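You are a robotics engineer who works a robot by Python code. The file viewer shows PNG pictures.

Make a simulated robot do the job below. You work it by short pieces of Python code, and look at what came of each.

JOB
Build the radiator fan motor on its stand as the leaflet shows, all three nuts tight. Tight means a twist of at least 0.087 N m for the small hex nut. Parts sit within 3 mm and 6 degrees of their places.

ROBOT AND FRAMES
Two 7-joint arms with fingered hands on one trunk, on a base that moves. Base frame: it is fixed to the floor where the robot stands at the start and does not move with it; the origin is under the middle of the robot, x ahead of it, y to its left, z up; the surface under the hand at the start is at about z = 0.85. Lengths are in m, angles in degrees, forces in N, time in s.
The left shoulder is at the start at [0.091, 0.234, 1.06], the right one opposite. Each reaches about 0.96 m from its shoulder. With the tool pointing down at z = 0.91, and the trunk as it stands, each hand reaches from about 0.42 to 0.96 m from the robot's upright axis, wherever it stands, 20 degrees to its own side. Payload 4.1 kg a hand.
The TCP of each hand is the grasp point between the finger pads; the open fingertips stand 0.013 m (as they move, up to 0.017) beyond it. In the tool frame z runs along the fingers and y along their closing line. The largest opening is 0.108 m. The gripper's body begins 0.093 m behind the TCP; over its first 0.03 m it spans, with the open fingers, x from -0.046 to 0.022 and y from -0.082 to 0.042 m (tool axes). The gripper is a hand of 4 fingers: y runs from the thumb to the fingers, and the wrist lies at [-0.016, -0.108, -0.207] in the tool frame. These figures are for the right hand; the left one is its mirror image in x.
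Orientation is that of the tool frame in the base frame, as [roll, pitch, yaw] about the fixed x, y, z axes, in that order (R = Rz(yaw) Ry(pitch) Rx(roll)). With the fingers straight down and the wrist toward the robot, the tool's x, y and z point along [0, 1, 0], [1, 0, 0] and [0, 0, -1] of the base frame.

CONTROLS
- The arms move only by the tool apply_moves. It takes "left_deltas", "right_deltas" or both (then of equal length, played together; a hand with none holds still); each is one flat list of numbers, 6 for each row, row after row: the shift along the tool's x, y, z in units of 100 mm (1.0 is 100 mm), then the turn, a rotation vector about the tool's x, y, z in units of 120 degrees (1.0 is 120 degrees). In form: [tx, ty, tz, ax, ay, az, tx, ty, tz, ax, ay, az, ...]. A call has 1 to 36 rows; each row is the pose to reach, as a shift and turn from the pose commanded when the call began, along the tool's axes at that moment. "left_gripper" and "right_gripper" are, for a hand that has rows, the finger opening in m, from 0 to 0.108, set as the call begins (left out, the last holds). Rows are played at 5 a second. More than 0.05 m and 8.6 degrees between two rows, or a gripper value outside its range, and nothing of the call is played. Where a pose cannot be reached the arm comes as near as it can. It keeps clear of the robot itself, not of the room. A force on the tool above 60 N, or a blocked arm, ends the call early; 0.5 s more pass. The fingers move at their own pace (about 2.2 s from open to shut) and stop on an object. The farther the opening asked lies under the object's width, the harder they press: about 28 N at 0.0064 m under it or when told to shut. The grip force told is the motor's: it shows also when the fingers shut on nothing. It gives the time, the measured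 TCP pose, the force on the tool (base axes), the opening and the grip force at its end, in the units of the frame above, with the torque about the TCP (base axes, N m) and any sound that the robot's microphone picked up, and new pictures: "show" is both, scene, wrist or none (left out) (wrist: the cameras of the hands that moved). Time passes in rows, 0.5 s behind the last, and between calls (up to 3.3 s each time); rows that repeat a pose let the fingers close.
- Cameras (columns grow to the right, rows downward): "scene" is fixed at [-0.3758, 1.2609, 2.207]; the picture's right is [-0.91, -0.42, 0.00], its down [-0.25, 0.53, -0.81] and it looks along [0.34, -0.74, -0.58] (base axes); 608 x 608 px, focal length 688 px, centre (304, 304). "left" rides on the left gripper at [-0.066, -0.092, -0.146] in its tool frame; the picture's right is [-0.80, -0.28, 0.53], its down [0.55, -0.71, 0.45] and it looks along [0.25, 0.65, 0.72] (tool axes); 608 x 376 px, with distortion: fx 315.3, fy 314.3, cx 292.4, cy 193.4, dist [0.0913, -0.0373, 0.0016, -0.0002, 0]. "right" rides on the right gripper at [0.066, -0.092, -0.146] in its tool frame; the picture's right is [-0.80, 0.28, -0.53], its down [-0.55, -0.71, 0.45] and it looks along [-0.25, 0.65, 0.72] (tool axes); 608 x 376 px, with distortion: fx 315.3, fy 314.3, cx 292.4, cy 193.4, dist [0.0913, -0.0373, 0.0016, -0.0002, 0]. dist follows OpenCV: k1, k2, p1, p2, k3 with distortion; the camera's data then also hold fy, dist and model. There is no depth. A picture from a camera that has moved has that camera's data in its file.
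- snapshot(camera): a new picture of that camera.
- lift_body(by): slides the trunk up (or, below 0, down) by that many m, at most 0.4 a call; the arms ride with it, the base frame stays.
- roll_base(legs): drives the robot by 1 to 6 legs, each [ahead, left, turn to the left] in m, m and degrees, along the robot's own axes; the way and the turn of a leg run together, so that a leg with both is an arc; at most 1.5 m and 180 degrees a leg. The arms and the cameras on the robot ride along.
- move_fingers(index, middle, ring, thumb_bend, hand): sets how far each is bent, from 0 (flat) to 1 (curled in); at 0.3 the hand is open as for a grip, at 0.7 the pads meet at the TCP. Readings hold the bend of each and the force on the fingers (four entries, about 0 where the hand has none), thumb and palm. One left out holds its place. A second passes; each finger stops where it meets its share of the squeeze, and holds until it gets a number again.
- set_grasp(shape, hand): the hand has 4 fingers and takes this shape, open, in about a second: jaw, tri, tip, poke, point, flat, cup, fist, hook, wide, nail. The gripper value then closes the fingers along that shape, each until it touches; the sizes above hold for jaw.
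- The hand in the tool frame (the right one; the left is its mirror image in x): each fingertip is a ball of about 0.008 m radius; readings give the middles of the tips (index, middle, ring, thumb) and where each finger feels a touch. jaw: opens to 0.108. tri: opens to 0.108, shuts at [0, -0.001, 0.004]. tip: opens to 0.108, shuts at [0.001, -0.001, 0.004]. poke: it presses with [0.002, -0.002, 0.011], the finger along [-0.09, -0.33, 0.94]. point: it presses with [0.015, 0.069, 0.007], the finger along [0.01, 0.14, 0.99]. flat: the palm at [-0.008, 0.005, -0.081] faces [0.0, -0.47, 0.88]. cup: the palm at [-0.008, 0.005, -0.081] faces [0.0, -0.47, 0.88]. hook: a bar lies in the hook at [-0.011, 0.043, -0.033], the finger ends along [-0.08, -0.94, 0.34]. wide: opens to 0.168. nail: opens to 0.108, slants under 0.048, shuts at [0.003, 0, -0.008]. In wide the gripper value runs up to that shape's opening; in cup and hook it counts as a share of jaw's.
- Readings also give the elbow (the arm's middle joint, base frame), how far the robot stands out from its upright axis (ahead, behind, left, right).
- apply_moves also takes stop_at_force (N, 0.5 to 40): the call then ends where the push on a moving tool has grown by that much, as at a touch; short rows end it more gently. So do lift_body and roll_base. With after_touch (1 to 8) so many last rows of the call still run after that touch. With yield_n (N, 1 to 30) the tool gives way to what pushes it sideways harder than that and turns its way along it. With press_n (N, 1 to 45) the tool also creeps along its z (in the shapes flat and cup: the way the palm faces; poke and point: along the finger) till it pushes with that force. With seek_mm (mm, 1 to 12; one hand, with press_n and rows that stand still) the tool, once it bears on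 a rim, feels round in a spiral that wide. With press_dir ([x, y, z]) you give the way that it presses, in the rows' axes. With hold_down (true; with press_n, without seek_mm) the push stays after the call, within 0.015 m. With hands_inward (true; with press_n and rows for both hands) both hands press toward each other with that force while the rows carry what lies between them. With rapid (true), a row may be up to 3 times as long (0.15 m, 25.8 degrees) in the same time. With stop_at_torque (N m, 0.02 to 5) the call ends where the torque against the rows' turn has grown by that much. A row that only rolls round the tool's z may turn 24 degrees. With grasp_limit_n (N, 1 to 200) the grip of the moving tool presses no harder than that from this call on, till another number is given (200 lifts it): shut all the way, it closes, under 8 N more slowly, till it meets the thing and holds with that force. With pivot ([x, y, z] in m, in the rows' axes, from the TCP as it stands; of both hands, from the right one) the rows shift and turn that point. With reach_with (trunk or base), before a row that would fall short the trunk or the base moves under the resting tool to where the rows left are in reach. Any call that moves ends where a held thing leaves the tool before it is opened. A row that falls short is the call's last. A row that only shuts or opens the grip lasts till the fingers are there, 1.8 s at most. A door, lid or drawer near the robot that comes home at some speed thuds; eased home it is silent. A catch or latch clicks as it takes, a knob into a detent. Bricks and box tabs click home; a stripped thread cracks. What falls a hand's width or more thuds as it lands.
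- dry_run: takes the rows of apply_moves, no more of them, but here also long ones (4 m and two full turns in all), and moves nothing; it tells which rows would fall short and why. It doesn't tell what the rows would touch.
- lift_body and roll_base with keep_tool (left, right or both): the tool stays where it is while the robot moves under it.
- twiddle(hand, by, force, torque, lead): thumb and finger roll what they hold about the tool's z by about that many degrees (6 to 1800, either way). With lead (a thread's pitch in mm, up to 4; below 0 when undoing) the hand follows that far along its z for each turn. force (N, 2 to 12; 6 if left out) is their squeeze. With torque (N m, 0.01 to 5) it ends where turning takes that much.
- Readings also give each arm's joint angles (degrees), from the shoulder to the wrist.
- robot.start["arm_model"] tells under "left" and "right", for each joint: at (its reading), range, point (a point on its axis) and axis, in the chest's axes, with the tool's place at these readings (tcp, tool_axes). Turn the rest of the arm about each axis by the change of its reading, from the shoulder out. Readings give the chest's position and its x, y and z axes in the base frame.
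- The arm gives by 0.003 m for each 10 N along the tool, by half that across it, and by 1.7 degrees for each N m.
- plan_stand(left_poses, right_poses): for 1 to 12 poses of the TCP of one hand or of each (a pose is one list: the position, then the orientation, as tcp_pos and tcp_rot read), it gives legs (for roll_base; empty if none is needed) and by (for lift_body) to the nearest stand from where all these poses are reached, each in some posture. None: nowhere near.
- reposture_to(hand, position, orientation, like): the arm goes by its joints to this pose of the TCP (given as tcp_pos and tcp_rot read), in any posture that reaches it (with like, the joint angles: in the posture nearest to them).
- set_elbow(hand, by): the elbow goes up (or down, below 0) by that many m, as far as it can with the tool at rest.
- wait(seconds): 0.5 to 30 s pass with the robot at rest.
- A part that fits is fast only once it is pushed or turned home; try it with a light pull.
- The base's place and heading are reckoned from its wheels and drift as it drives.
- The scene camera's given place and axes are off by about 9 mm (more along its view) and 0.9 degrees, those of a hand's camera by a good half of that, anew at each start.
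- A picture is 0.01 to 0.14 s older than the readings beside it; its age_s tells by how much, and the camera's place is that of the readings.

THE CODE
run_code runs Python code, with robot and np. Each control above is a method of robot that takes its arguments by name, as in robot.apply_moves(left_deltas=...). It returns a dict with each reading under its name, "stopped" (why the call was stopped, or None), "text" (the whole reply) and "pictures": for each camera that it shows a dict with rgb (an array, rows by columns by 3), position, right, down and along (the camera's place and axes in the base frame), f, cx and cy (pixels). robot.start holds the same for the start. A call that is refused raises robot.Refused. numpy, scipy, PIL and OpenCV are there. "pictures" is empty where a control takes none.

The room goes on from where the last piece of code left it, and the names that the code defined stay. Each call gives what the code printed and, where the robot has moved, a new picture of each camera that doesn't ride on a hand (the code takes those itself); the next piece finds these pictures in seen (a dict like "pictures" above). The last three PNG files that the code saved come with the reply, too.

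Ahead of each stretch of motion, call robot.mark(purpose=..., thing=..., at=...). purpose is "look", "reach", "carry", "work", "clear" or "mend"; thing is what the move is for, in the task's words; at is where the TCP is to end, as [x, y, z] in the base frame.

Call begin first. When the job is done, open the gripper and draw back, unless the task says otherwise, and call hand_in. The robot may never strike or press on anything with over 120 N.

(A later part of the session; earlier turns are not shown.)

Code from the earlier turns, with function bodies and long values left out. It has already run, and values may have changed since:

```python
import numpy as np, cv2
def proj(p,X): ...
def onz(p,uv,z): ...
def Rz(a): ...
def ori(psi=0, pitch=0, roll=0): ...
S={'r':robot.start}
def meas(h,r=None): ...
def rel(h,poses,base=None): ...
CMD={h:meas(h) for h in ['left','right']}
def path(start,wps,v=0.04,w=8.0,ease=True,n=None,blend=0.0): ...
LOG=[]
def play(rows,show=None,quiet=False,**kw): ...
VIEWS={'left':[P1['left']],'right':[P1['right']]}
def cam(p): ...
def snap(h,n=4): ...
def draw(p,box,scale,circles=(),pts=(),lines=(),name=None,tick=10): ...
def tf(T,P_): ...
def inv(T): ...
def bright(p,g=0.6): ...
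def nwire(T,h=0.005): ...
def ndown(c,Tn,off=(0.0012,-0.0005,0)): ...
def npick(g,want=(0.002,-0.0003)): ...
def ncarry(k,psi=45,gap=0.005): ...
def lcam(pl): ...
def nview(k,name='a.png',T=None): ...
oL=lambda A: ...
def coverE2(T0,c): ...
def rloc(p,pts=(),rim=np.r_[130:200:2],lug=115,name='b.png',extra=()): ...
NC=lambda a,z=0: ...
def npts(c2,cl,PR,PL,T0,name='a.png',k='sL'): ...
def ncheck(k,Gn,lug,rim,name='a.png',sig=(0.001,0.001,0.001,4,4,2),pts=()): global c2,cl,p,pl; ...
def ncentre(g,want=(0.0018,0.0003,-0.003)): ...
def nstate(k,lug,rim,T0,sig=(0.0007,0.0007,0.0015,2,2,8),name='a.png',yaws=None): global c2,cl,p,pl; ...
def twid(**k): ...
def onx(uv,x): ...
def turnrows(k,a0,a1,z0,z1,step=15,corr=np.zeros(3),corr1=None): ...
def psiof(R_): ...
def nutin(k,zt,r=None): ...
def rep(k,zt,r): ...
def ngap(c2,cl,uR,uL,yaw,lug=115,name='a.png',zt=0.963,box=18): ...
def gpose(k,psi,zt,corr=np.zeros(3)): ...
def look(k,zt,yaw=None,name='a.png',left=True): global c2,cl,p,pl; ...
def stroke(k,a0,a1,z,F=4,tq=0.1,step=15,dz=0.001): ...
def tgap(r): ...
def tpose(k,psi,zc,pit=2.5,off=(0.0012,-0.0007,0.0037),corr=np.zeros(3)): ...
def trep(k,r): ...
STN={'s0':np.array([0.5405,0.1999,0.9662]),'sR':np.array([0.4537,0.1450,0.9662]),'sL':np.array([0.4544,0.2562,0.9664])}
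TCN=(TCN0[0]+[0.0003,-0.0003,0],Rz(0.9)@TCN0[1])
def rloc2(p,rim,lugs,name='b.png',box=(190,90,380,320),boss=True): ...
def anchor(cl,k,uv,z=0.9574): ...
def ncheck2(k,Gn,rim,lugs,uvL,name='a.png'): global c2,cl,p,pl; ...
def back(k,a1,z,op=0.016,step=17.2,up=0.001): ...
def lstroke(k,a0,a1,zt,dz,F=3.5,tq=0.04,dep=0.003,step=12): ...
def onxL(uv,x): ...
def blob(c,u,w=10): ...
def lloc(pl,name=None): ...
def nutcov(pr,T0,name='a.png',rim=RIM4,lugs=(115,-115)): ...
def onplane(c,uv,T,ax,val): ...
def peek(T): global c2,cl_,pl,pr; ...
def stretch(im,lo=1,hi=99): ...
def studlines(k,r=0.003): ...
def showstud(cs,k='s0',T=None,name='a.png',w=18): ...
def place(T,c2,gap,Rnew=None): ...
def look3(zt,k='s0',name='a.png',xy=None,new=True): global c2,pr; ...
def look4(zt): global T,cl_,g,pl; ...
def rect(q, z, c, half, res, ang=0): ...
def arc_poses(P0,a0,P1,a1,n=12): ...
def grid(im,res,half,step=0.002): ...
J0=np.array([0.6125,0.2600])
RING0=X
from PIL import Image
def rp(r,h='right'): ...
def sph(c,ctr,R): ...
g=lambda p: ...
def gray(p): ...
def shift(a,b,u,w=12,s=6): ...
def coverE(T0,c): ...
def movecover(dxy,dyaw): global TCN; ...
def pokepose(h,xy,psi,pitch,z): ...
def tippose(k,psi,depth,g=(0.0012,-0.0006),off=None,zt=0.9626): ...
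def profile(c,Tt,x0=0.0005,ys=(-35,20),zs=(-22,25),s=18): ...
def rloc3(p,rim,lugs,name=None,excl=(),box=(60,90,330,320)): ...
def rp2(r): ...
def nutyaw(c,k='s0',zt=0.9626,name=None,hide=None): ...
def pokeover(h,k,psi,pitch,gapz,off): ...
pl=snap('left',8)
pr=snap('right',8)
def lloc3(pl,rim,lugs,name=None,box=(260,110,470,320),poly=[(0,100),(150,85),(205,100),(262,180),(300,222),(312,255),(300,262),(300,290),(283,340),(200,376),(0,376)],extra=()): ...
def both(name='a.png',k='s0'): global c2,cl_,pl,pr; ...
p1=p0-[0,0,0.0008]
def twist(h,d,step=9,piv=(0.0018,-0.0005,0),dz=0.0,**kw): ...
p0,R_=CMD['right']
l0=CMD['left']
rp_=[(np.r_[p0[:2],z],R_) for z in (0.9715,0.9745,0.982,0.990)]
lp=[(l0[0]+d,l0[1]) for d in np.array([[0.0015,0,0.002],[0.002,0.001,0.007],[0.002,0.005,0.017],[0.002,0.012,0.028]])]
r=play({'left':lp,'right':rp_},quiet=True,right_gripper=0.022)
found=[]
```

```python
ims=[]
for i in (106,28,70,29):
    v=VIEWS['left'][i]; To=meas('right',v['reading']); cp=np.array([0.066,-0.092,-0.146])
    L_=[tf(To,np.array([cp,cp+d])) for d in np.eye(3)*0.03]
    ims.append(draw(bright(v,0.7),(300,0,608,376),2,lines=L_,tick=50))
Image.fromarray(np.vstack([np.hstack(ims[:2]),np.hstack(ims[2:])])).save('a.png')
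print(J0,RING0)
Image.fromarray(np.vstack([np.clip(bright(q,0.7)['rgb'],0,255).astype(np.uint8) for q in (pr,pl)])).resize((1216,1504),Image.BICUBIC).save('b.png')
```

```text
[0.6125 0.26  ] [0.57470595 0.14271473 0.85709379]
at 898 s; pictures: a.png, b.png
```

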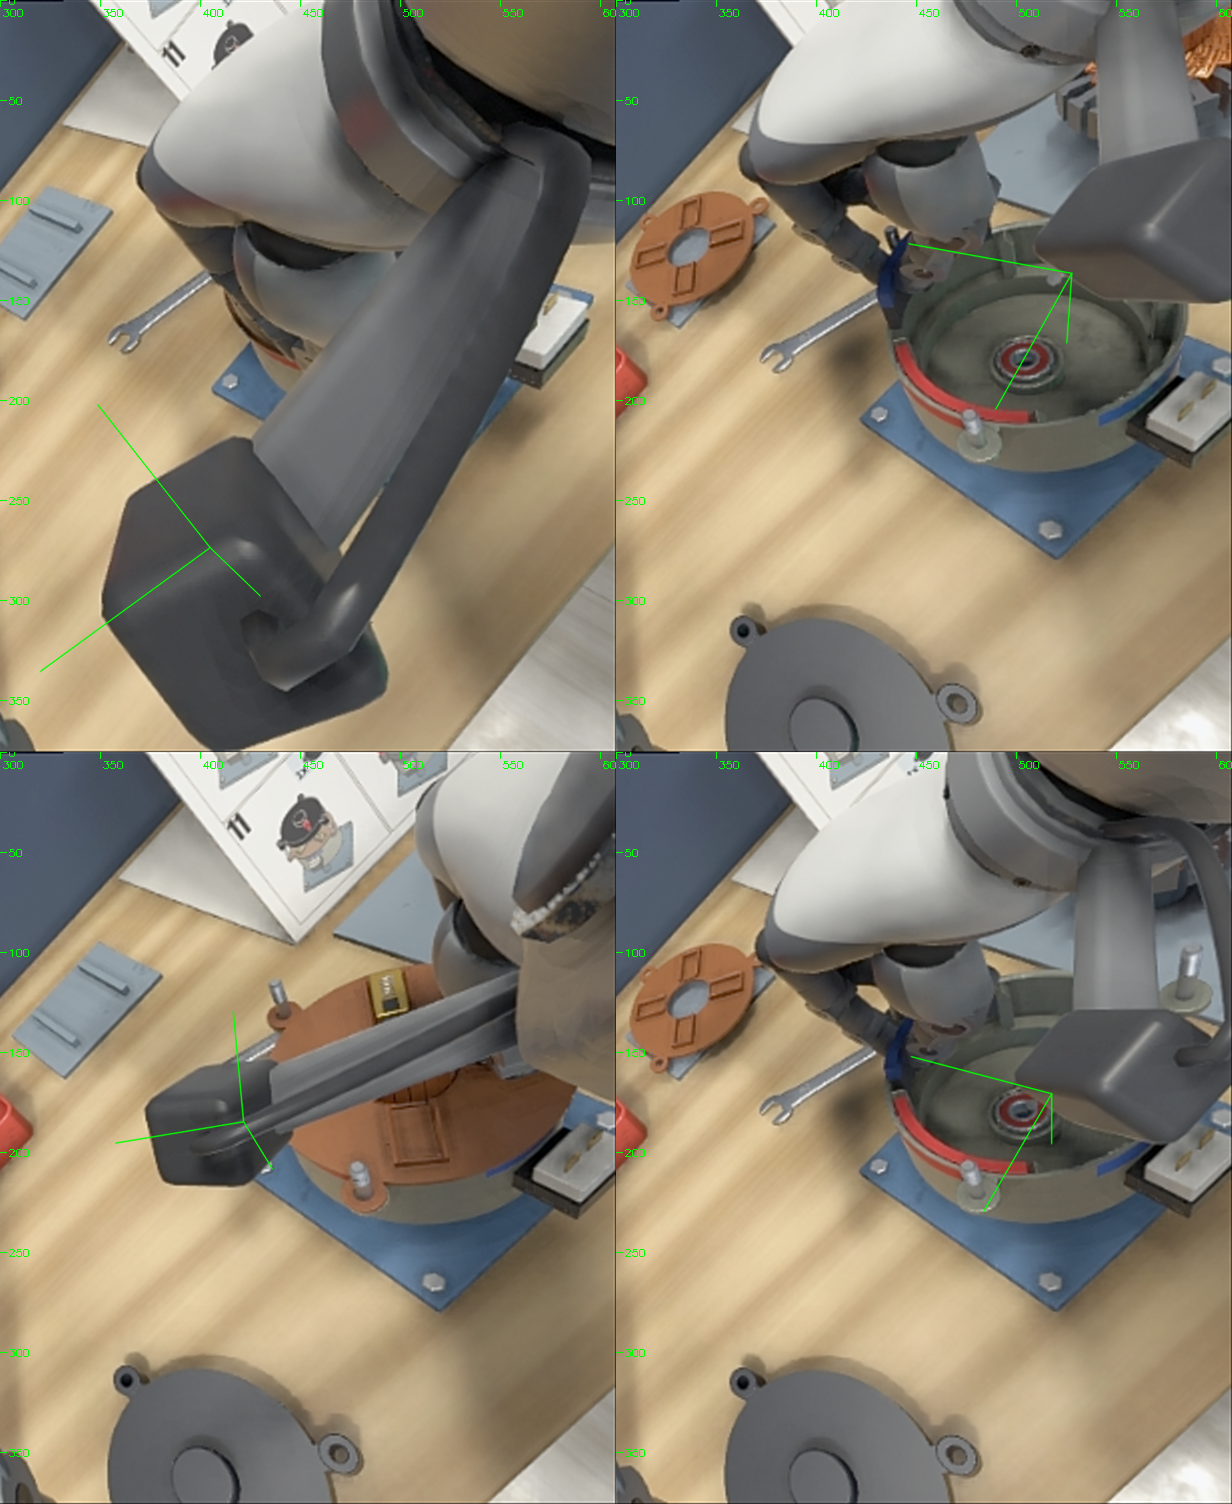

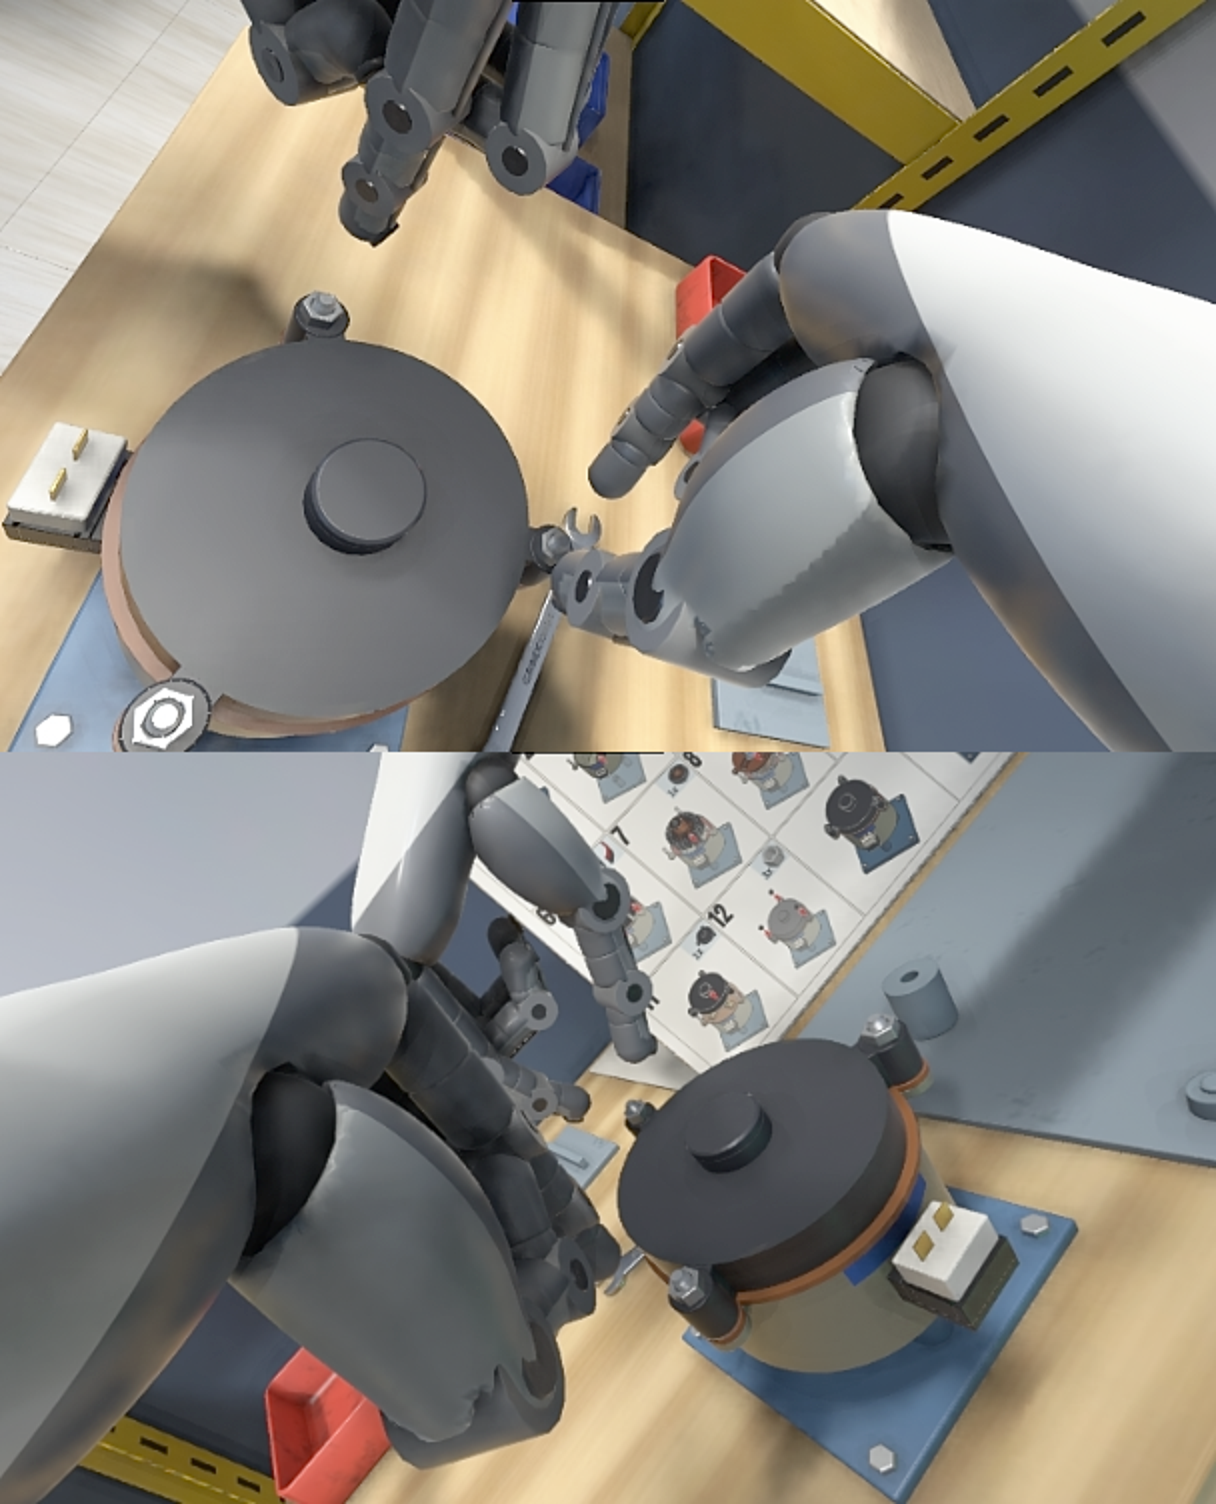

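```python
cand=[]
for h in ('left','right'):
    for i,v in enumerate(VIEWS[h]):
        pts=np.array([[0.6125,0.26,0.855],[0.605,0.235,0.855],[0.594,0.2,0.855],[0.5747,0.1427,0.856]]); d=pts-v['position']
        if (d@v['along']).min()<0.05: continue
        u=proj(v,pts); ok=(u[:,0]>12)&(u[:,0]<596)&(u[:,1]>12)&(u[:,1]<364); ui=np.clip(u.round().astype(int),0,[607,375]); ok&=v['mask'][ui[:,1],ui[:,0]]>0
        # hidden by the motor?
        for j in range(4):
            for z in (0.96,0.92,0.89):
                q=pts[j]+(v['position']-pts[j])*(z-pts[j][2])/(v['position'][2]-pts[j][2])
                if np.linalg.norm(q[:2]-[0.48,0.201])<0.062: ok[j]=False
        cand.append((h,i,ok.astype(int).tolist(),np.linalg.norm(d,axis=1).round(2).tolist(),'Tfit' in v))
J_=sorted([c for c in cand if c[2][0] and c[2][1]],key=lambda c:c[3][0]); R_g=sorted([c for c in cand if c[2][3]],key=lambda c:c[3][3])
print(J_[:14]); print(R_g[:10])
```

```text
[('left', 43, [1, 1, 1, 1], [0.17, 0.19, 0.21, 0.25], False), ('left', 44, [1, 1, 1, 1], [0.17, 0.18, 0.2, 0.25], False), ('left', 45, [1, 1, 1, 1], [0.21, 0.22, 0.24, 0.28], False), ('left', 42, [1, 1, 1, 1], [0.22, 0.23, 0.25, 0.28], False), ('left', 3, [1, 1, 1, 0], [0.23, 0.23, 0.24, 0.26], True), ('left', 4, [1, 1, 1, 0], [0.23, 0.23, 0.24, 0.26], False), ('left', 6, [1, 1, 1, 1], [0.27, 0.25, 0.23, 0.21], False), ('left', 7, [1, 1, 1, 1], [0.27, 0.25, 0.23, 0.21], True), ('left', 8, [1, 1, 1, 1], [0.27, 0.26, 0.24, 0.22], False), ('left', 9, [1, 1, 1, 1], [0.27, 0.25, 0.23, 0.21], False), ('left', 10, [1, 1, 1, 1], [0.27, 0.26, 0.24, 0.21], False), ('left', 5, [1, 1, 1, 1], [0.29, 0.28, 0.26, 0.24], True), ('right', 223, [1, 1, 0, 0], [0.3, 0.3, 0.3, 0.31], True), ('right', 95, [1, 1, 0, 0], [0.31, 0.31, 0.31, 0.32], True)]
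[('left', 6, [1, 1, 1, 1], [0.27, 0.25, 0.23, 0.21], False), ('left', 7, [1, 1, 1, 1], [0.27, 0.25, 0.23, 0.21], True), ('left', 9, [1, 1, 1, 1], [0.27, 0.25, 0.23, 0.21], False), ('left', 10, [1, 1, 1, 1], [0.27, 0.26, 0.24, 0.21], False), ('left', 8, [1, 1, 1, 1], [0.27, 0.26, 0.24, 0.22], False), ('left', 5, [1, 1, 1, 1], [0.29, 0.28, 0.26, 0.24], True), ('left', 43, [1, 1, 1, 1], [0.17, 0.19, 0.21, 0.25], False), ('left', 44, [1, 1, 1, 1], [0.17, 0.18, 0.2, 0.25], False), ('left', 133, [0, 0, 0, 1], [0.2, 0.21, 0.23, 0.26], True), ('left', 42, [1, 1, 1, 1], [0.22, 0.23, 0.25, 0.28], False)]
at 898 s; pictures: none, as the robot has not moved
```

```python
def sprect(c,z=0.8555,ctr=(0.5936,0.2010),ang=72,half=(0.078,0.016),res=0.0001):
    im=np.clip(rect(c,z,np.array(ctr),half,res,ang),0,255).astype(np.uint8).copy()
    for s in range(-70,71,10):
        x=int((s/1000+half[0])/res); cv2.line(im,(x,0),(x,8),(0,255,0),1); cv2.putText(im,str(s),(x+2,20),0,0.4,(0,255,0),1)
    for t in (-10,0,10):
        y=int((half[1]-t/1000)/res); cv2.line(im,(0,y),(12,y),(0,255,0),1); cv2.line(im,(im.shape[1]-12,y),(im.shape[1],y),(0,255,0),1)
    return im
ims=[sprect(cam(bright(VIEWS[h][i],0.8))) for h,i in (('left',43),('left',44),('left',7),('left',3),('right',223))]
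Image.fromarray(np.vstack(ims)).save('a.png')
for h,i in (('left',43),('left',7),('left',3),('right',223)): print(VIEWS[h][i]['position'])
```

```text
[0.6598 0.312  1.0149]
[0.5547 0.0925 1.0568]
[0.4898 0.3092 1.0387]
[0.4443 0.2585 1.1067]
at 898 s; pictures: a.png
```

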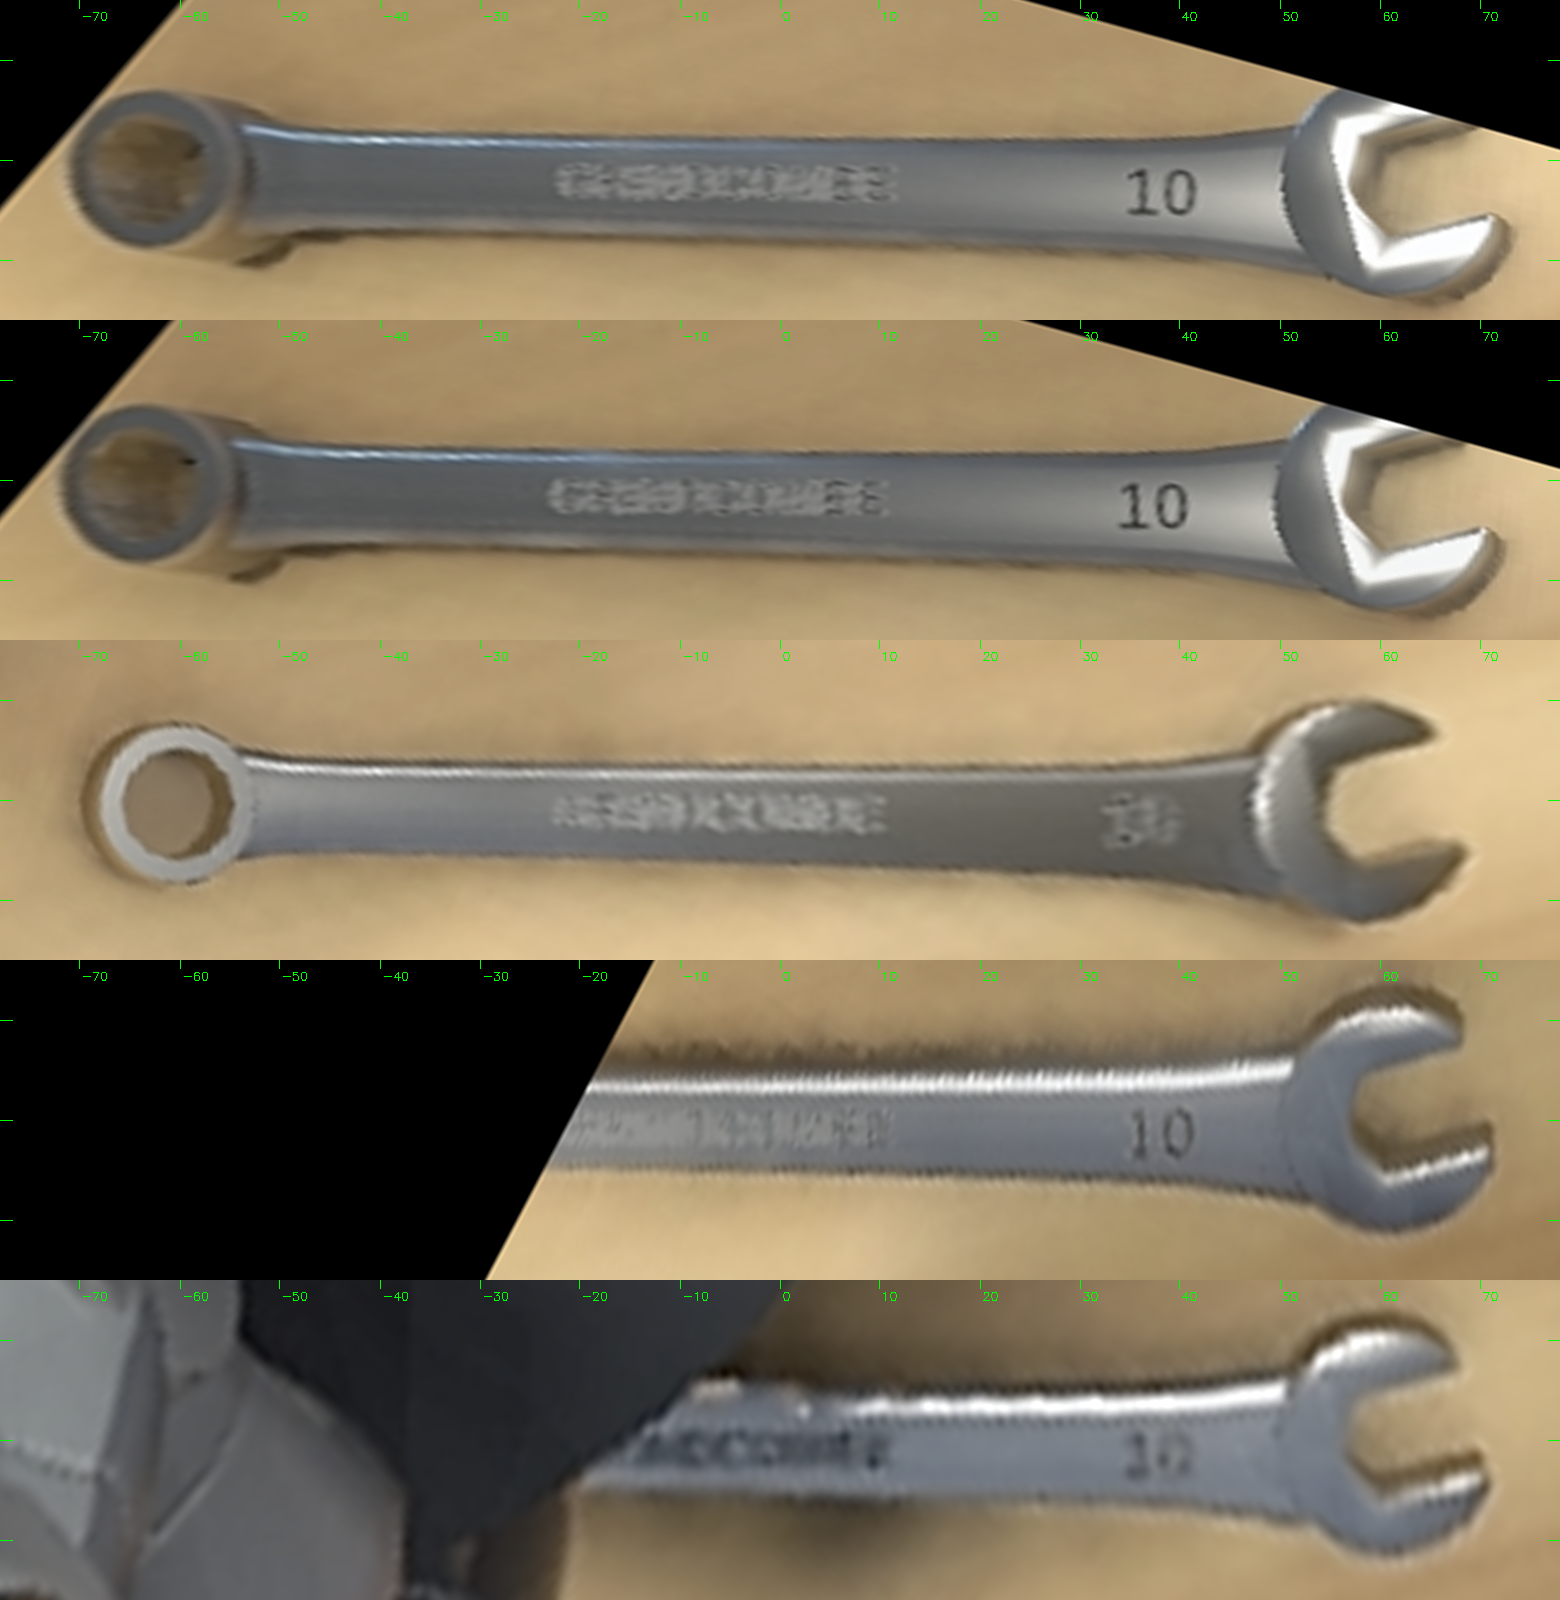

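```python
ex=np.array([np.cos(np.radians(72)),np.sin(np.radians(72))]); ey=np.array([-ex[1],ex[0]])
GS=np.array([0.5936,0.2010])+0.033*ex-0.0012*ey; print('grip',GS)
RP2=(np.array([0.560,-0.015,1.02]),ori(100,0))
rp_=path(CMD['right'],[(CMD['right'][0]+[0.004,-0.03,0.02],ori(78,0)),RP2],0.04,8,blend=0.8)
print(len(rp_),robot.dry_run(right_deltas=rel('right',rp_))['text'].split('\n')[0])
def dl(ps):
    return robot.dry_run(left_deltas=rel('left',ps),right_deltas=rel('right',[RP2]*len(ps)))['text'].split('\n')[0][:230]
up=(np.r_[GS,1.0],ori(-18.5,0))
print('pick',dl([up,(np.r_[GS,0.93],up[1]),(np.r_[GS,0.851],up[1])]))
def wpose(k,psi,z=0.961,L=0.029): 
    return (np.r_[STN[k][:2]-L*np.array([np.cos(np.radians(psi+90)),np.sin(np.radians(psi+90))]),z],ori(psi,0))
for k,a in (('s0',(55,30,10)),('s0',(-5,-25,-45)),('sR',(6,-15,-40)),('sR',(66,45,20)),('sR',(-54,-75,-95)),('sL',(-39,-60,-80)),('sL',(-99,-120,-140))):
    print(k,a,dl([up,(wpose(k,a[0],1.0))]+[wpose(k,q) for q in a]))
```

```text
grip [0.60493883 0.23201404]
7 every row is in reach
pick every row is in reach
s0 (55, 30, 10) left hand would fall short: row 2, 3, 4 (row 2: joint 1, 2 at its end (1 is at the shoulder); short by 0.012 m and 15.0 degrees; the last pose is in reach with the trunk moved by 0.05 m; with reach_with the robot looks for a place
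s0 (-5, -25, -45) every row is in reach
sR (6, -15, -40) every row is in reach
sR (66, 45, 20) left hand would fall short: row 2, 3, 4, 5 (row 2: joint 1, 2 at its end (1 is at the shoulder); short by 0.043 m and 23.0 degrees; another posture of the arm reaches the last pose; with reach_with the robot looks for a place from
sR (-54, -75, -95) every row is in reach
sL (-39, -60, -80) every row is in reach
sL (-99, -120, -140) every row is in reach
at 898 s; pictures: scene
```

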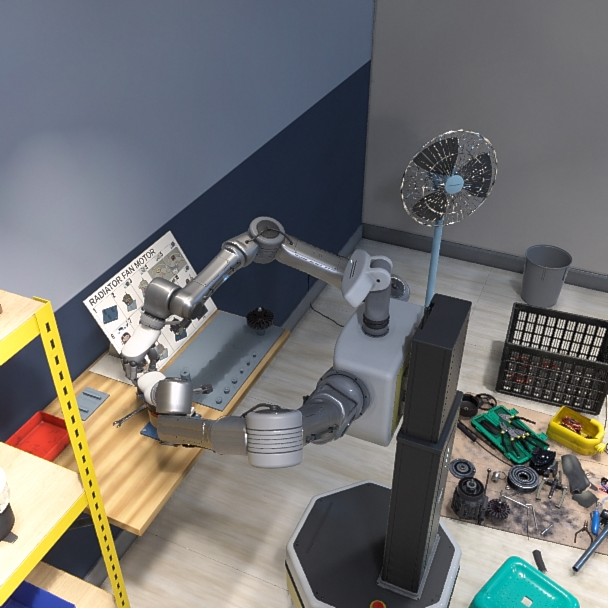

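```python
robot.mark(purpose='reach',thing='spanner',at=[float(GS[0]),float(GS[1]),0.852])
RS=ori(-18.5,0)
lp=path(CMD['left'],[(np.array([0.535,0.268,1.003]),ori(-22,6))],0.02,8,n=len(rp_)-2); lp=[CMD['left']]*2+lp
r=play({'left':lp,'right':rp_},quiet=True); rp(r,'left')
r=robot.set_grasp(shape='nail',hand='left'); S['r']=r; LOG.append(r)
lp=path(CMD['left'],[(np.r_[GS+[0.002,0.004],0.998],RS),(np.r_[GS,0.925],RS)],0.018,8,blend=1.2)
print(len(lp)); r=play({'left':lp},quiet=True,left_gripper=0.021); rp(r,'left'); print(r['left_joint angles'])
pl=snap('left',12); pr=snap('right',12)
Image.fromarray(np.vstack([np.clip(bright(q,0.7)['rgb'],0,255).astype(np.uint8) for q in (pr,pl)])).resize((1216,1504),Image.BICUBIC).save('a.png')
```

```text
t 900.5 stop None p [0.5359 0.2685 0.9966] psi -22.2 F [0.7, -0.1, 0.0] T [0.01, 0.03, -0.01] open 0.0002 gf 0.0 ff [0.0, 0.1, 0.0, 0.0, 0.0, 0.0] 
   touch None tips [[-0.002, 0.0011, 0.002], [-0.0068, -0.0049, -0.0438]] gap 6.0
10
t 903.9 stop None p [0.6065 0.2326 0.9188] psi -18.7 F [0.0, 0.0, 0.2] T [-0.02, 0.01, 0.02] open 0.0218 gf 0.1 ff [0.0, 0.0, 0.1, 0.0, 0.0, 0.0] 
   touch None tips [[-0.0019, 0.0175, -0.0079], [-0.0002, -0.0188, -0.0095]] gap 36.3
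[-50.4, 146.4, 31.2, 92.3, -40.9, 22.9, 171.6]
at 904 s; pictures: scene, a.png
```

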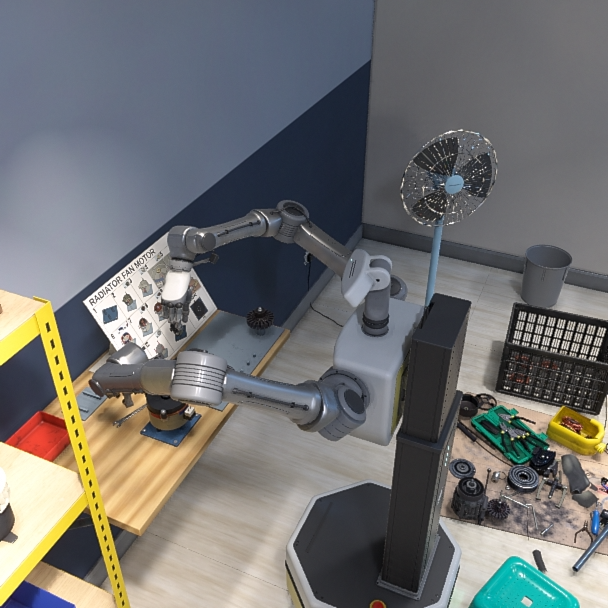

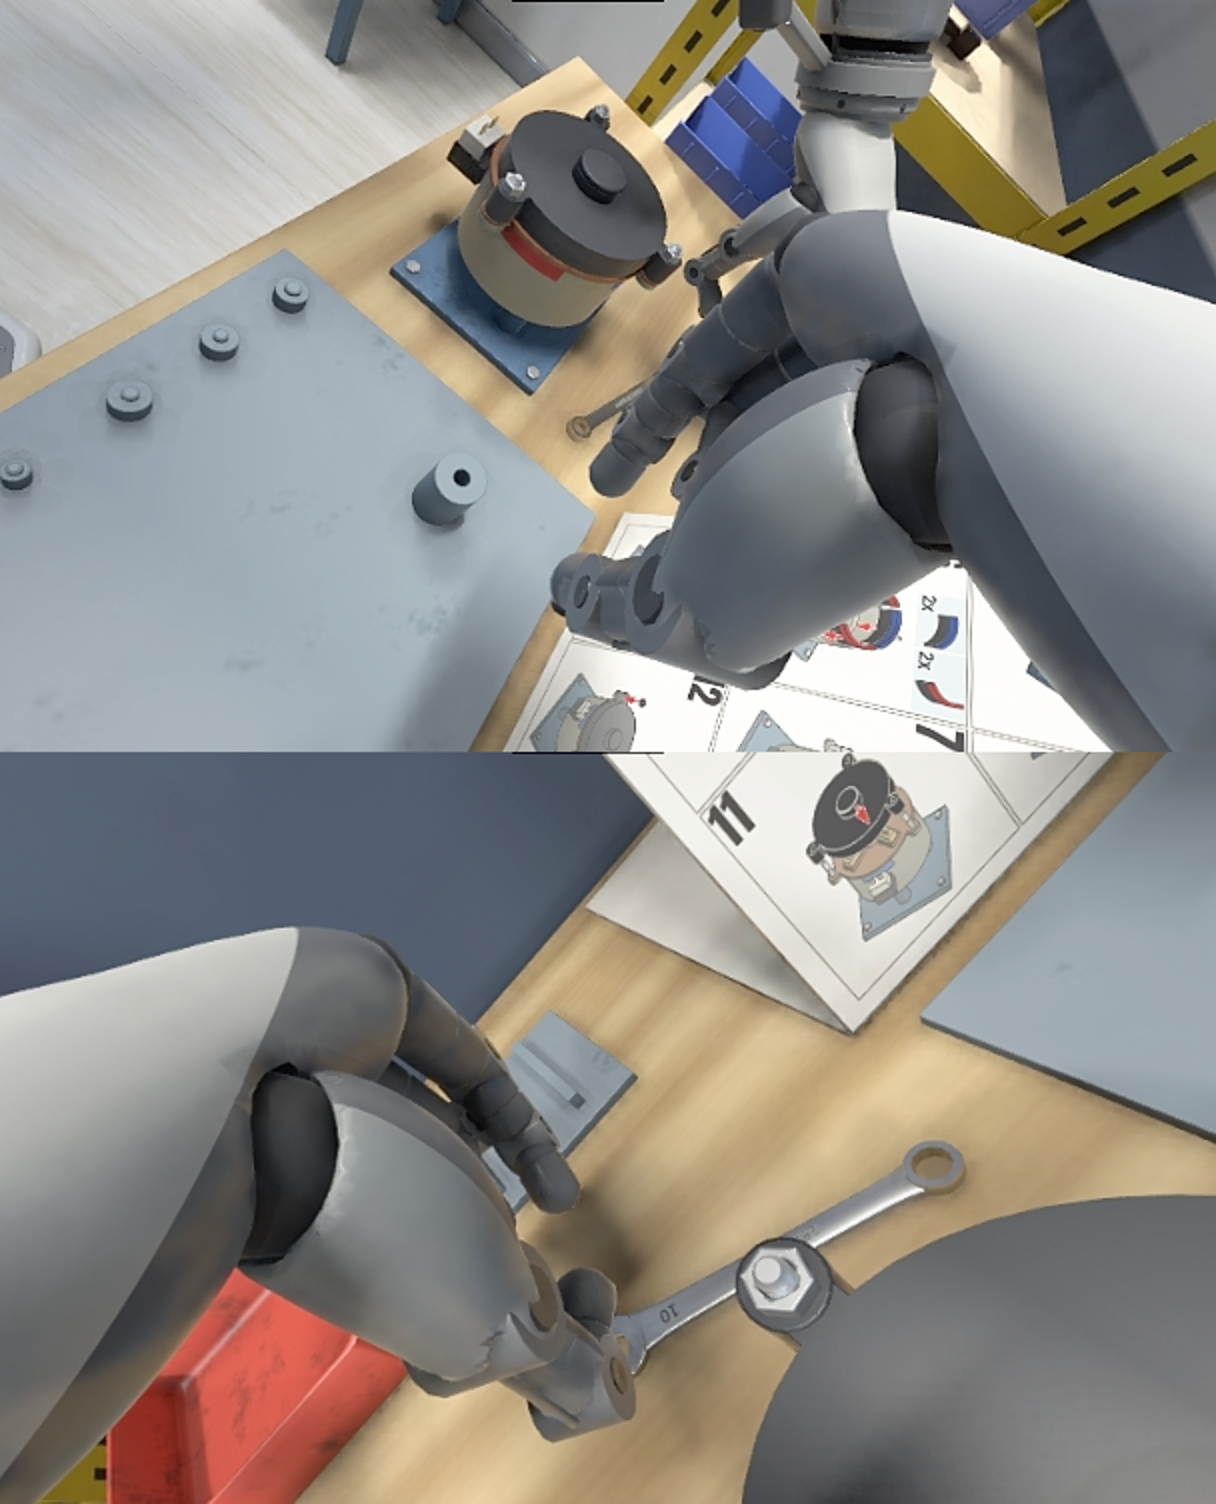

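```python
t=robot.dry_run(left_deltas=[0]*6)['text']; print(t)
print(tf(CMD['left'],np.array(S['r']['left_fingertips'])).round(4))
cl_=lloc3(pl,np.r_[-60:-12:1.0,12:60:1.0],[0],name='b.png',box=(340,180,560,376),poly=[(0,100),(150,85),(205,100),(262,180),(292,222),(312,255),(320,300),(320,345),(200,376),(0,376)])
print('vis-reading L',((cl_['T'][0]-meas('left')[0])*1000).round(1))
T,im=nutyaw(cl_,'s0'); u=proj(cl_,T[0])[0].round().astype(int)
im=draw(cl_,(u[0]-30,u[1]-30,u[0]+30,u[1]+30),10,lines=nwire(T)[:2]+studlines('s0'),tick=0)
a=sprect(cl_,z=0.8545); im=cv2.copyMakeBorder(im,0,0,0,a.shape[1]-im.shape[1],0)
Image.fromarray(np.vstack([a,im])).save('a.png')
```

```text
every row is in reach
left fingertips at the last pose, as now bent (base frame): [[0.622, 0.225, 0.927], [0.605, 0.242, 0.97], [0.607, 0.26, 0.978], [0.587, 0.238, 0.928]]
[[0.6209 0.2247 0.9329]
 [0.6045 0.2424 0.976 ]
 [0.6058 0.26   0.9838]
 [0.587  0.2378 0.9345]]
localize d [ 0.9 -0.4 -1.1] [-0.05  0.17 -0.14] res []
vis-reading L [-0.3 -0.6 -1.2]
nut s0 [0.5415 0.2011 0.9621] yaw 8.9
at 904 s; pictures: scene, b.png, a.png
```

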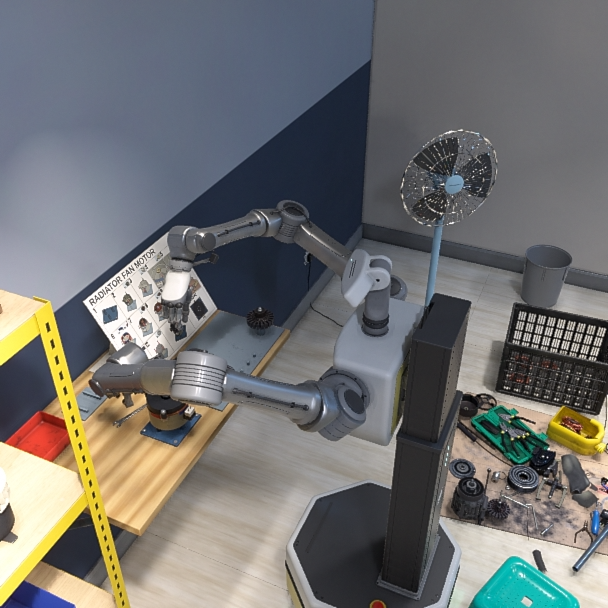

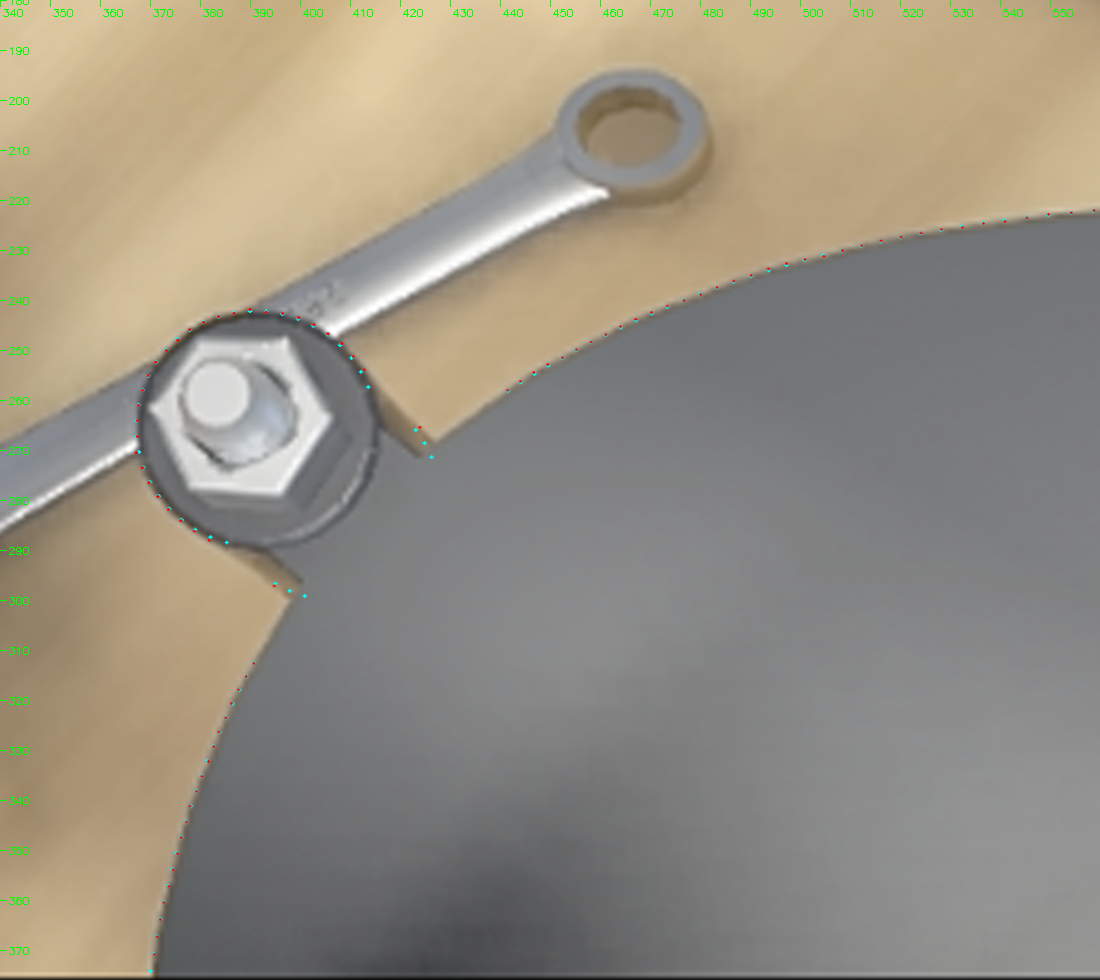

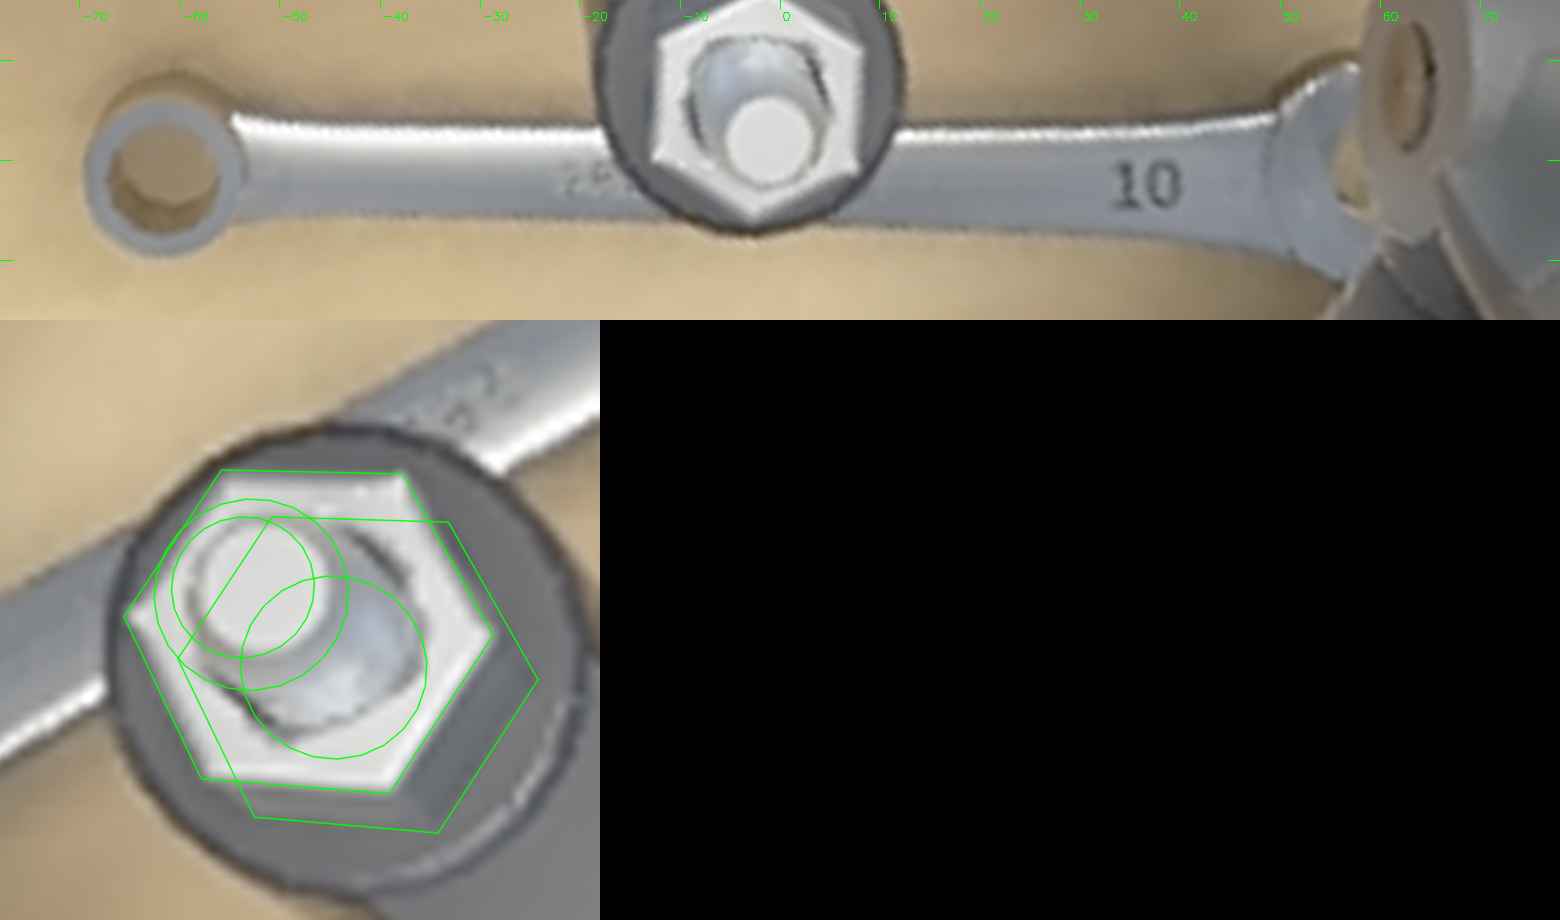

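```python
CMD['left']=(CMD['left'][0]+np.array([0.0007,0.0001,-0.0060]),CMD['left'][1])
cr=cam(bright(pr,0.7)); a=np.radians(np.r_[0:361:10]); dz=0.9188-0.852
L_=[np.c_[0.4814+0.0521*np.cos(a),0.2009+0.0521*np.sin(a),0*a+0.9574+dz],np.c_[0.4814+0.0145*np.cos(a),0.2009+0.0145*np.sin(a),0*a+0.967+dz],np.c_[0.5418+0.0077*np.cos(a),0.2014+0.0077*np.sin(a),0*a+0.9574+dz]]
Image.fromarray(draw(cr,(270,0,470,190),6,lines=L_,tick=20)).save('a.png')
Tl=meas('left')
for uv in [(346,128),(358,118),(372,108),(385,98),(397,88),(398,60),(398,40)]:
    p0=np.array(cr['position']); d=np.ravel(onz(cr,np.array(uv,float),0.9))-p0; nx=Tl[1][:,0]; t_=((Tl[0]+0.0*nx-p0)@nx)/(d@nx); X_=p0+t_*d
    print(uv,'tool',(tf(inv(Tl),X_)[0]*1000).round(0),'radial',round(1000*np.linalg.norm(X_[:2]-TCN[0][:2])),'final z %.3f'%(X_[2]-dz))
```

```text
(346, 128) tool [ -0. -53. -19.] radial 90 final z 0.871
(358, 118) tool [  0. -52. -41.] radial 90 final z 0.893
(372, 108) tool [ -0. -49. -64.] radial 92 final z 0.916
(385, 98) tool [  0. -48. -83.] radial 93 final z 0.936
(397, 88) tool [   0.  -47. -101.] radial 93 final z 0.953
(398, 60) tool [  -0.  -70. -119.] radial 81 final z 0.971
(398, 40) tool [   0.  -86. -130.] radial 74 final z 0.983
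at 904 s; pictures: a.png
```

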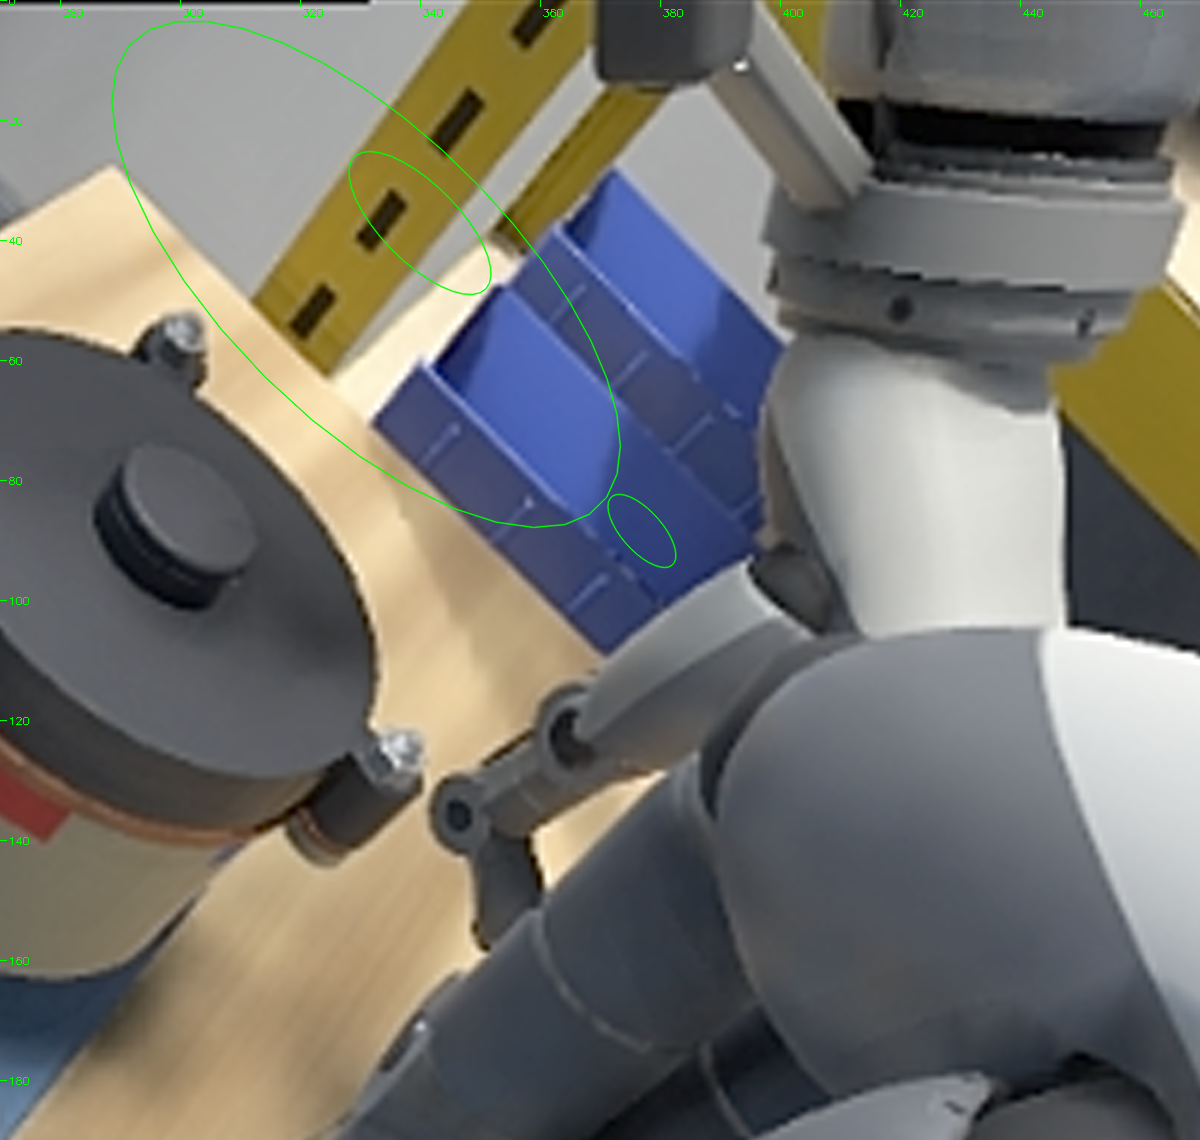

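```python
GS=np.array([0.5936,0.2010])+0.021*ex-0.0025*ey; RS=ori(-19,0)
tg=np.r_[GS+[0.0003,0.0006],0.8565]-RS@np.array([-0.001,-0.0003,0]); print(tg)
robot.mark(purpose='reach',thing='spanner',at=[float(tg[0]),float(tg[1]),0.852])
lp=path(CMD['left'],[(tg+[0,0,0.03],RS),(tg,RS)],0.015,8,blend=1.0)
r=play({'left':lp},quiet=True); rp(r,'left')
pl=snap('left',8); pr=snap('right',8)
Image.fromarray(np.vstack([np.clip(bright(q,0.7)['rgb'],0,255).astype(np.uint8) for q in (pr,pl)])).resize((1216,1504),Image.BICUBIC).save('a.png')
```

```text
[0.60337622 0.22164749 0.8565    ]
t 904.9 stop None p [0.6019 0.2272 0.8813] psi -19.7 F [0.2, -0.3, -0.3] T [0.01, -0.01, 0.02] open 0.0218 gf 0.0 ff [0.0, 0.0, 0.0, 0.0, 0.0, 0.0] 
   touch None tips [[-0.0019, 0.0175, -0.0079], [-0.0002, -0.0188, -0.0095]] gap 36.3
at 905 s; pictures: scene, a.png
```

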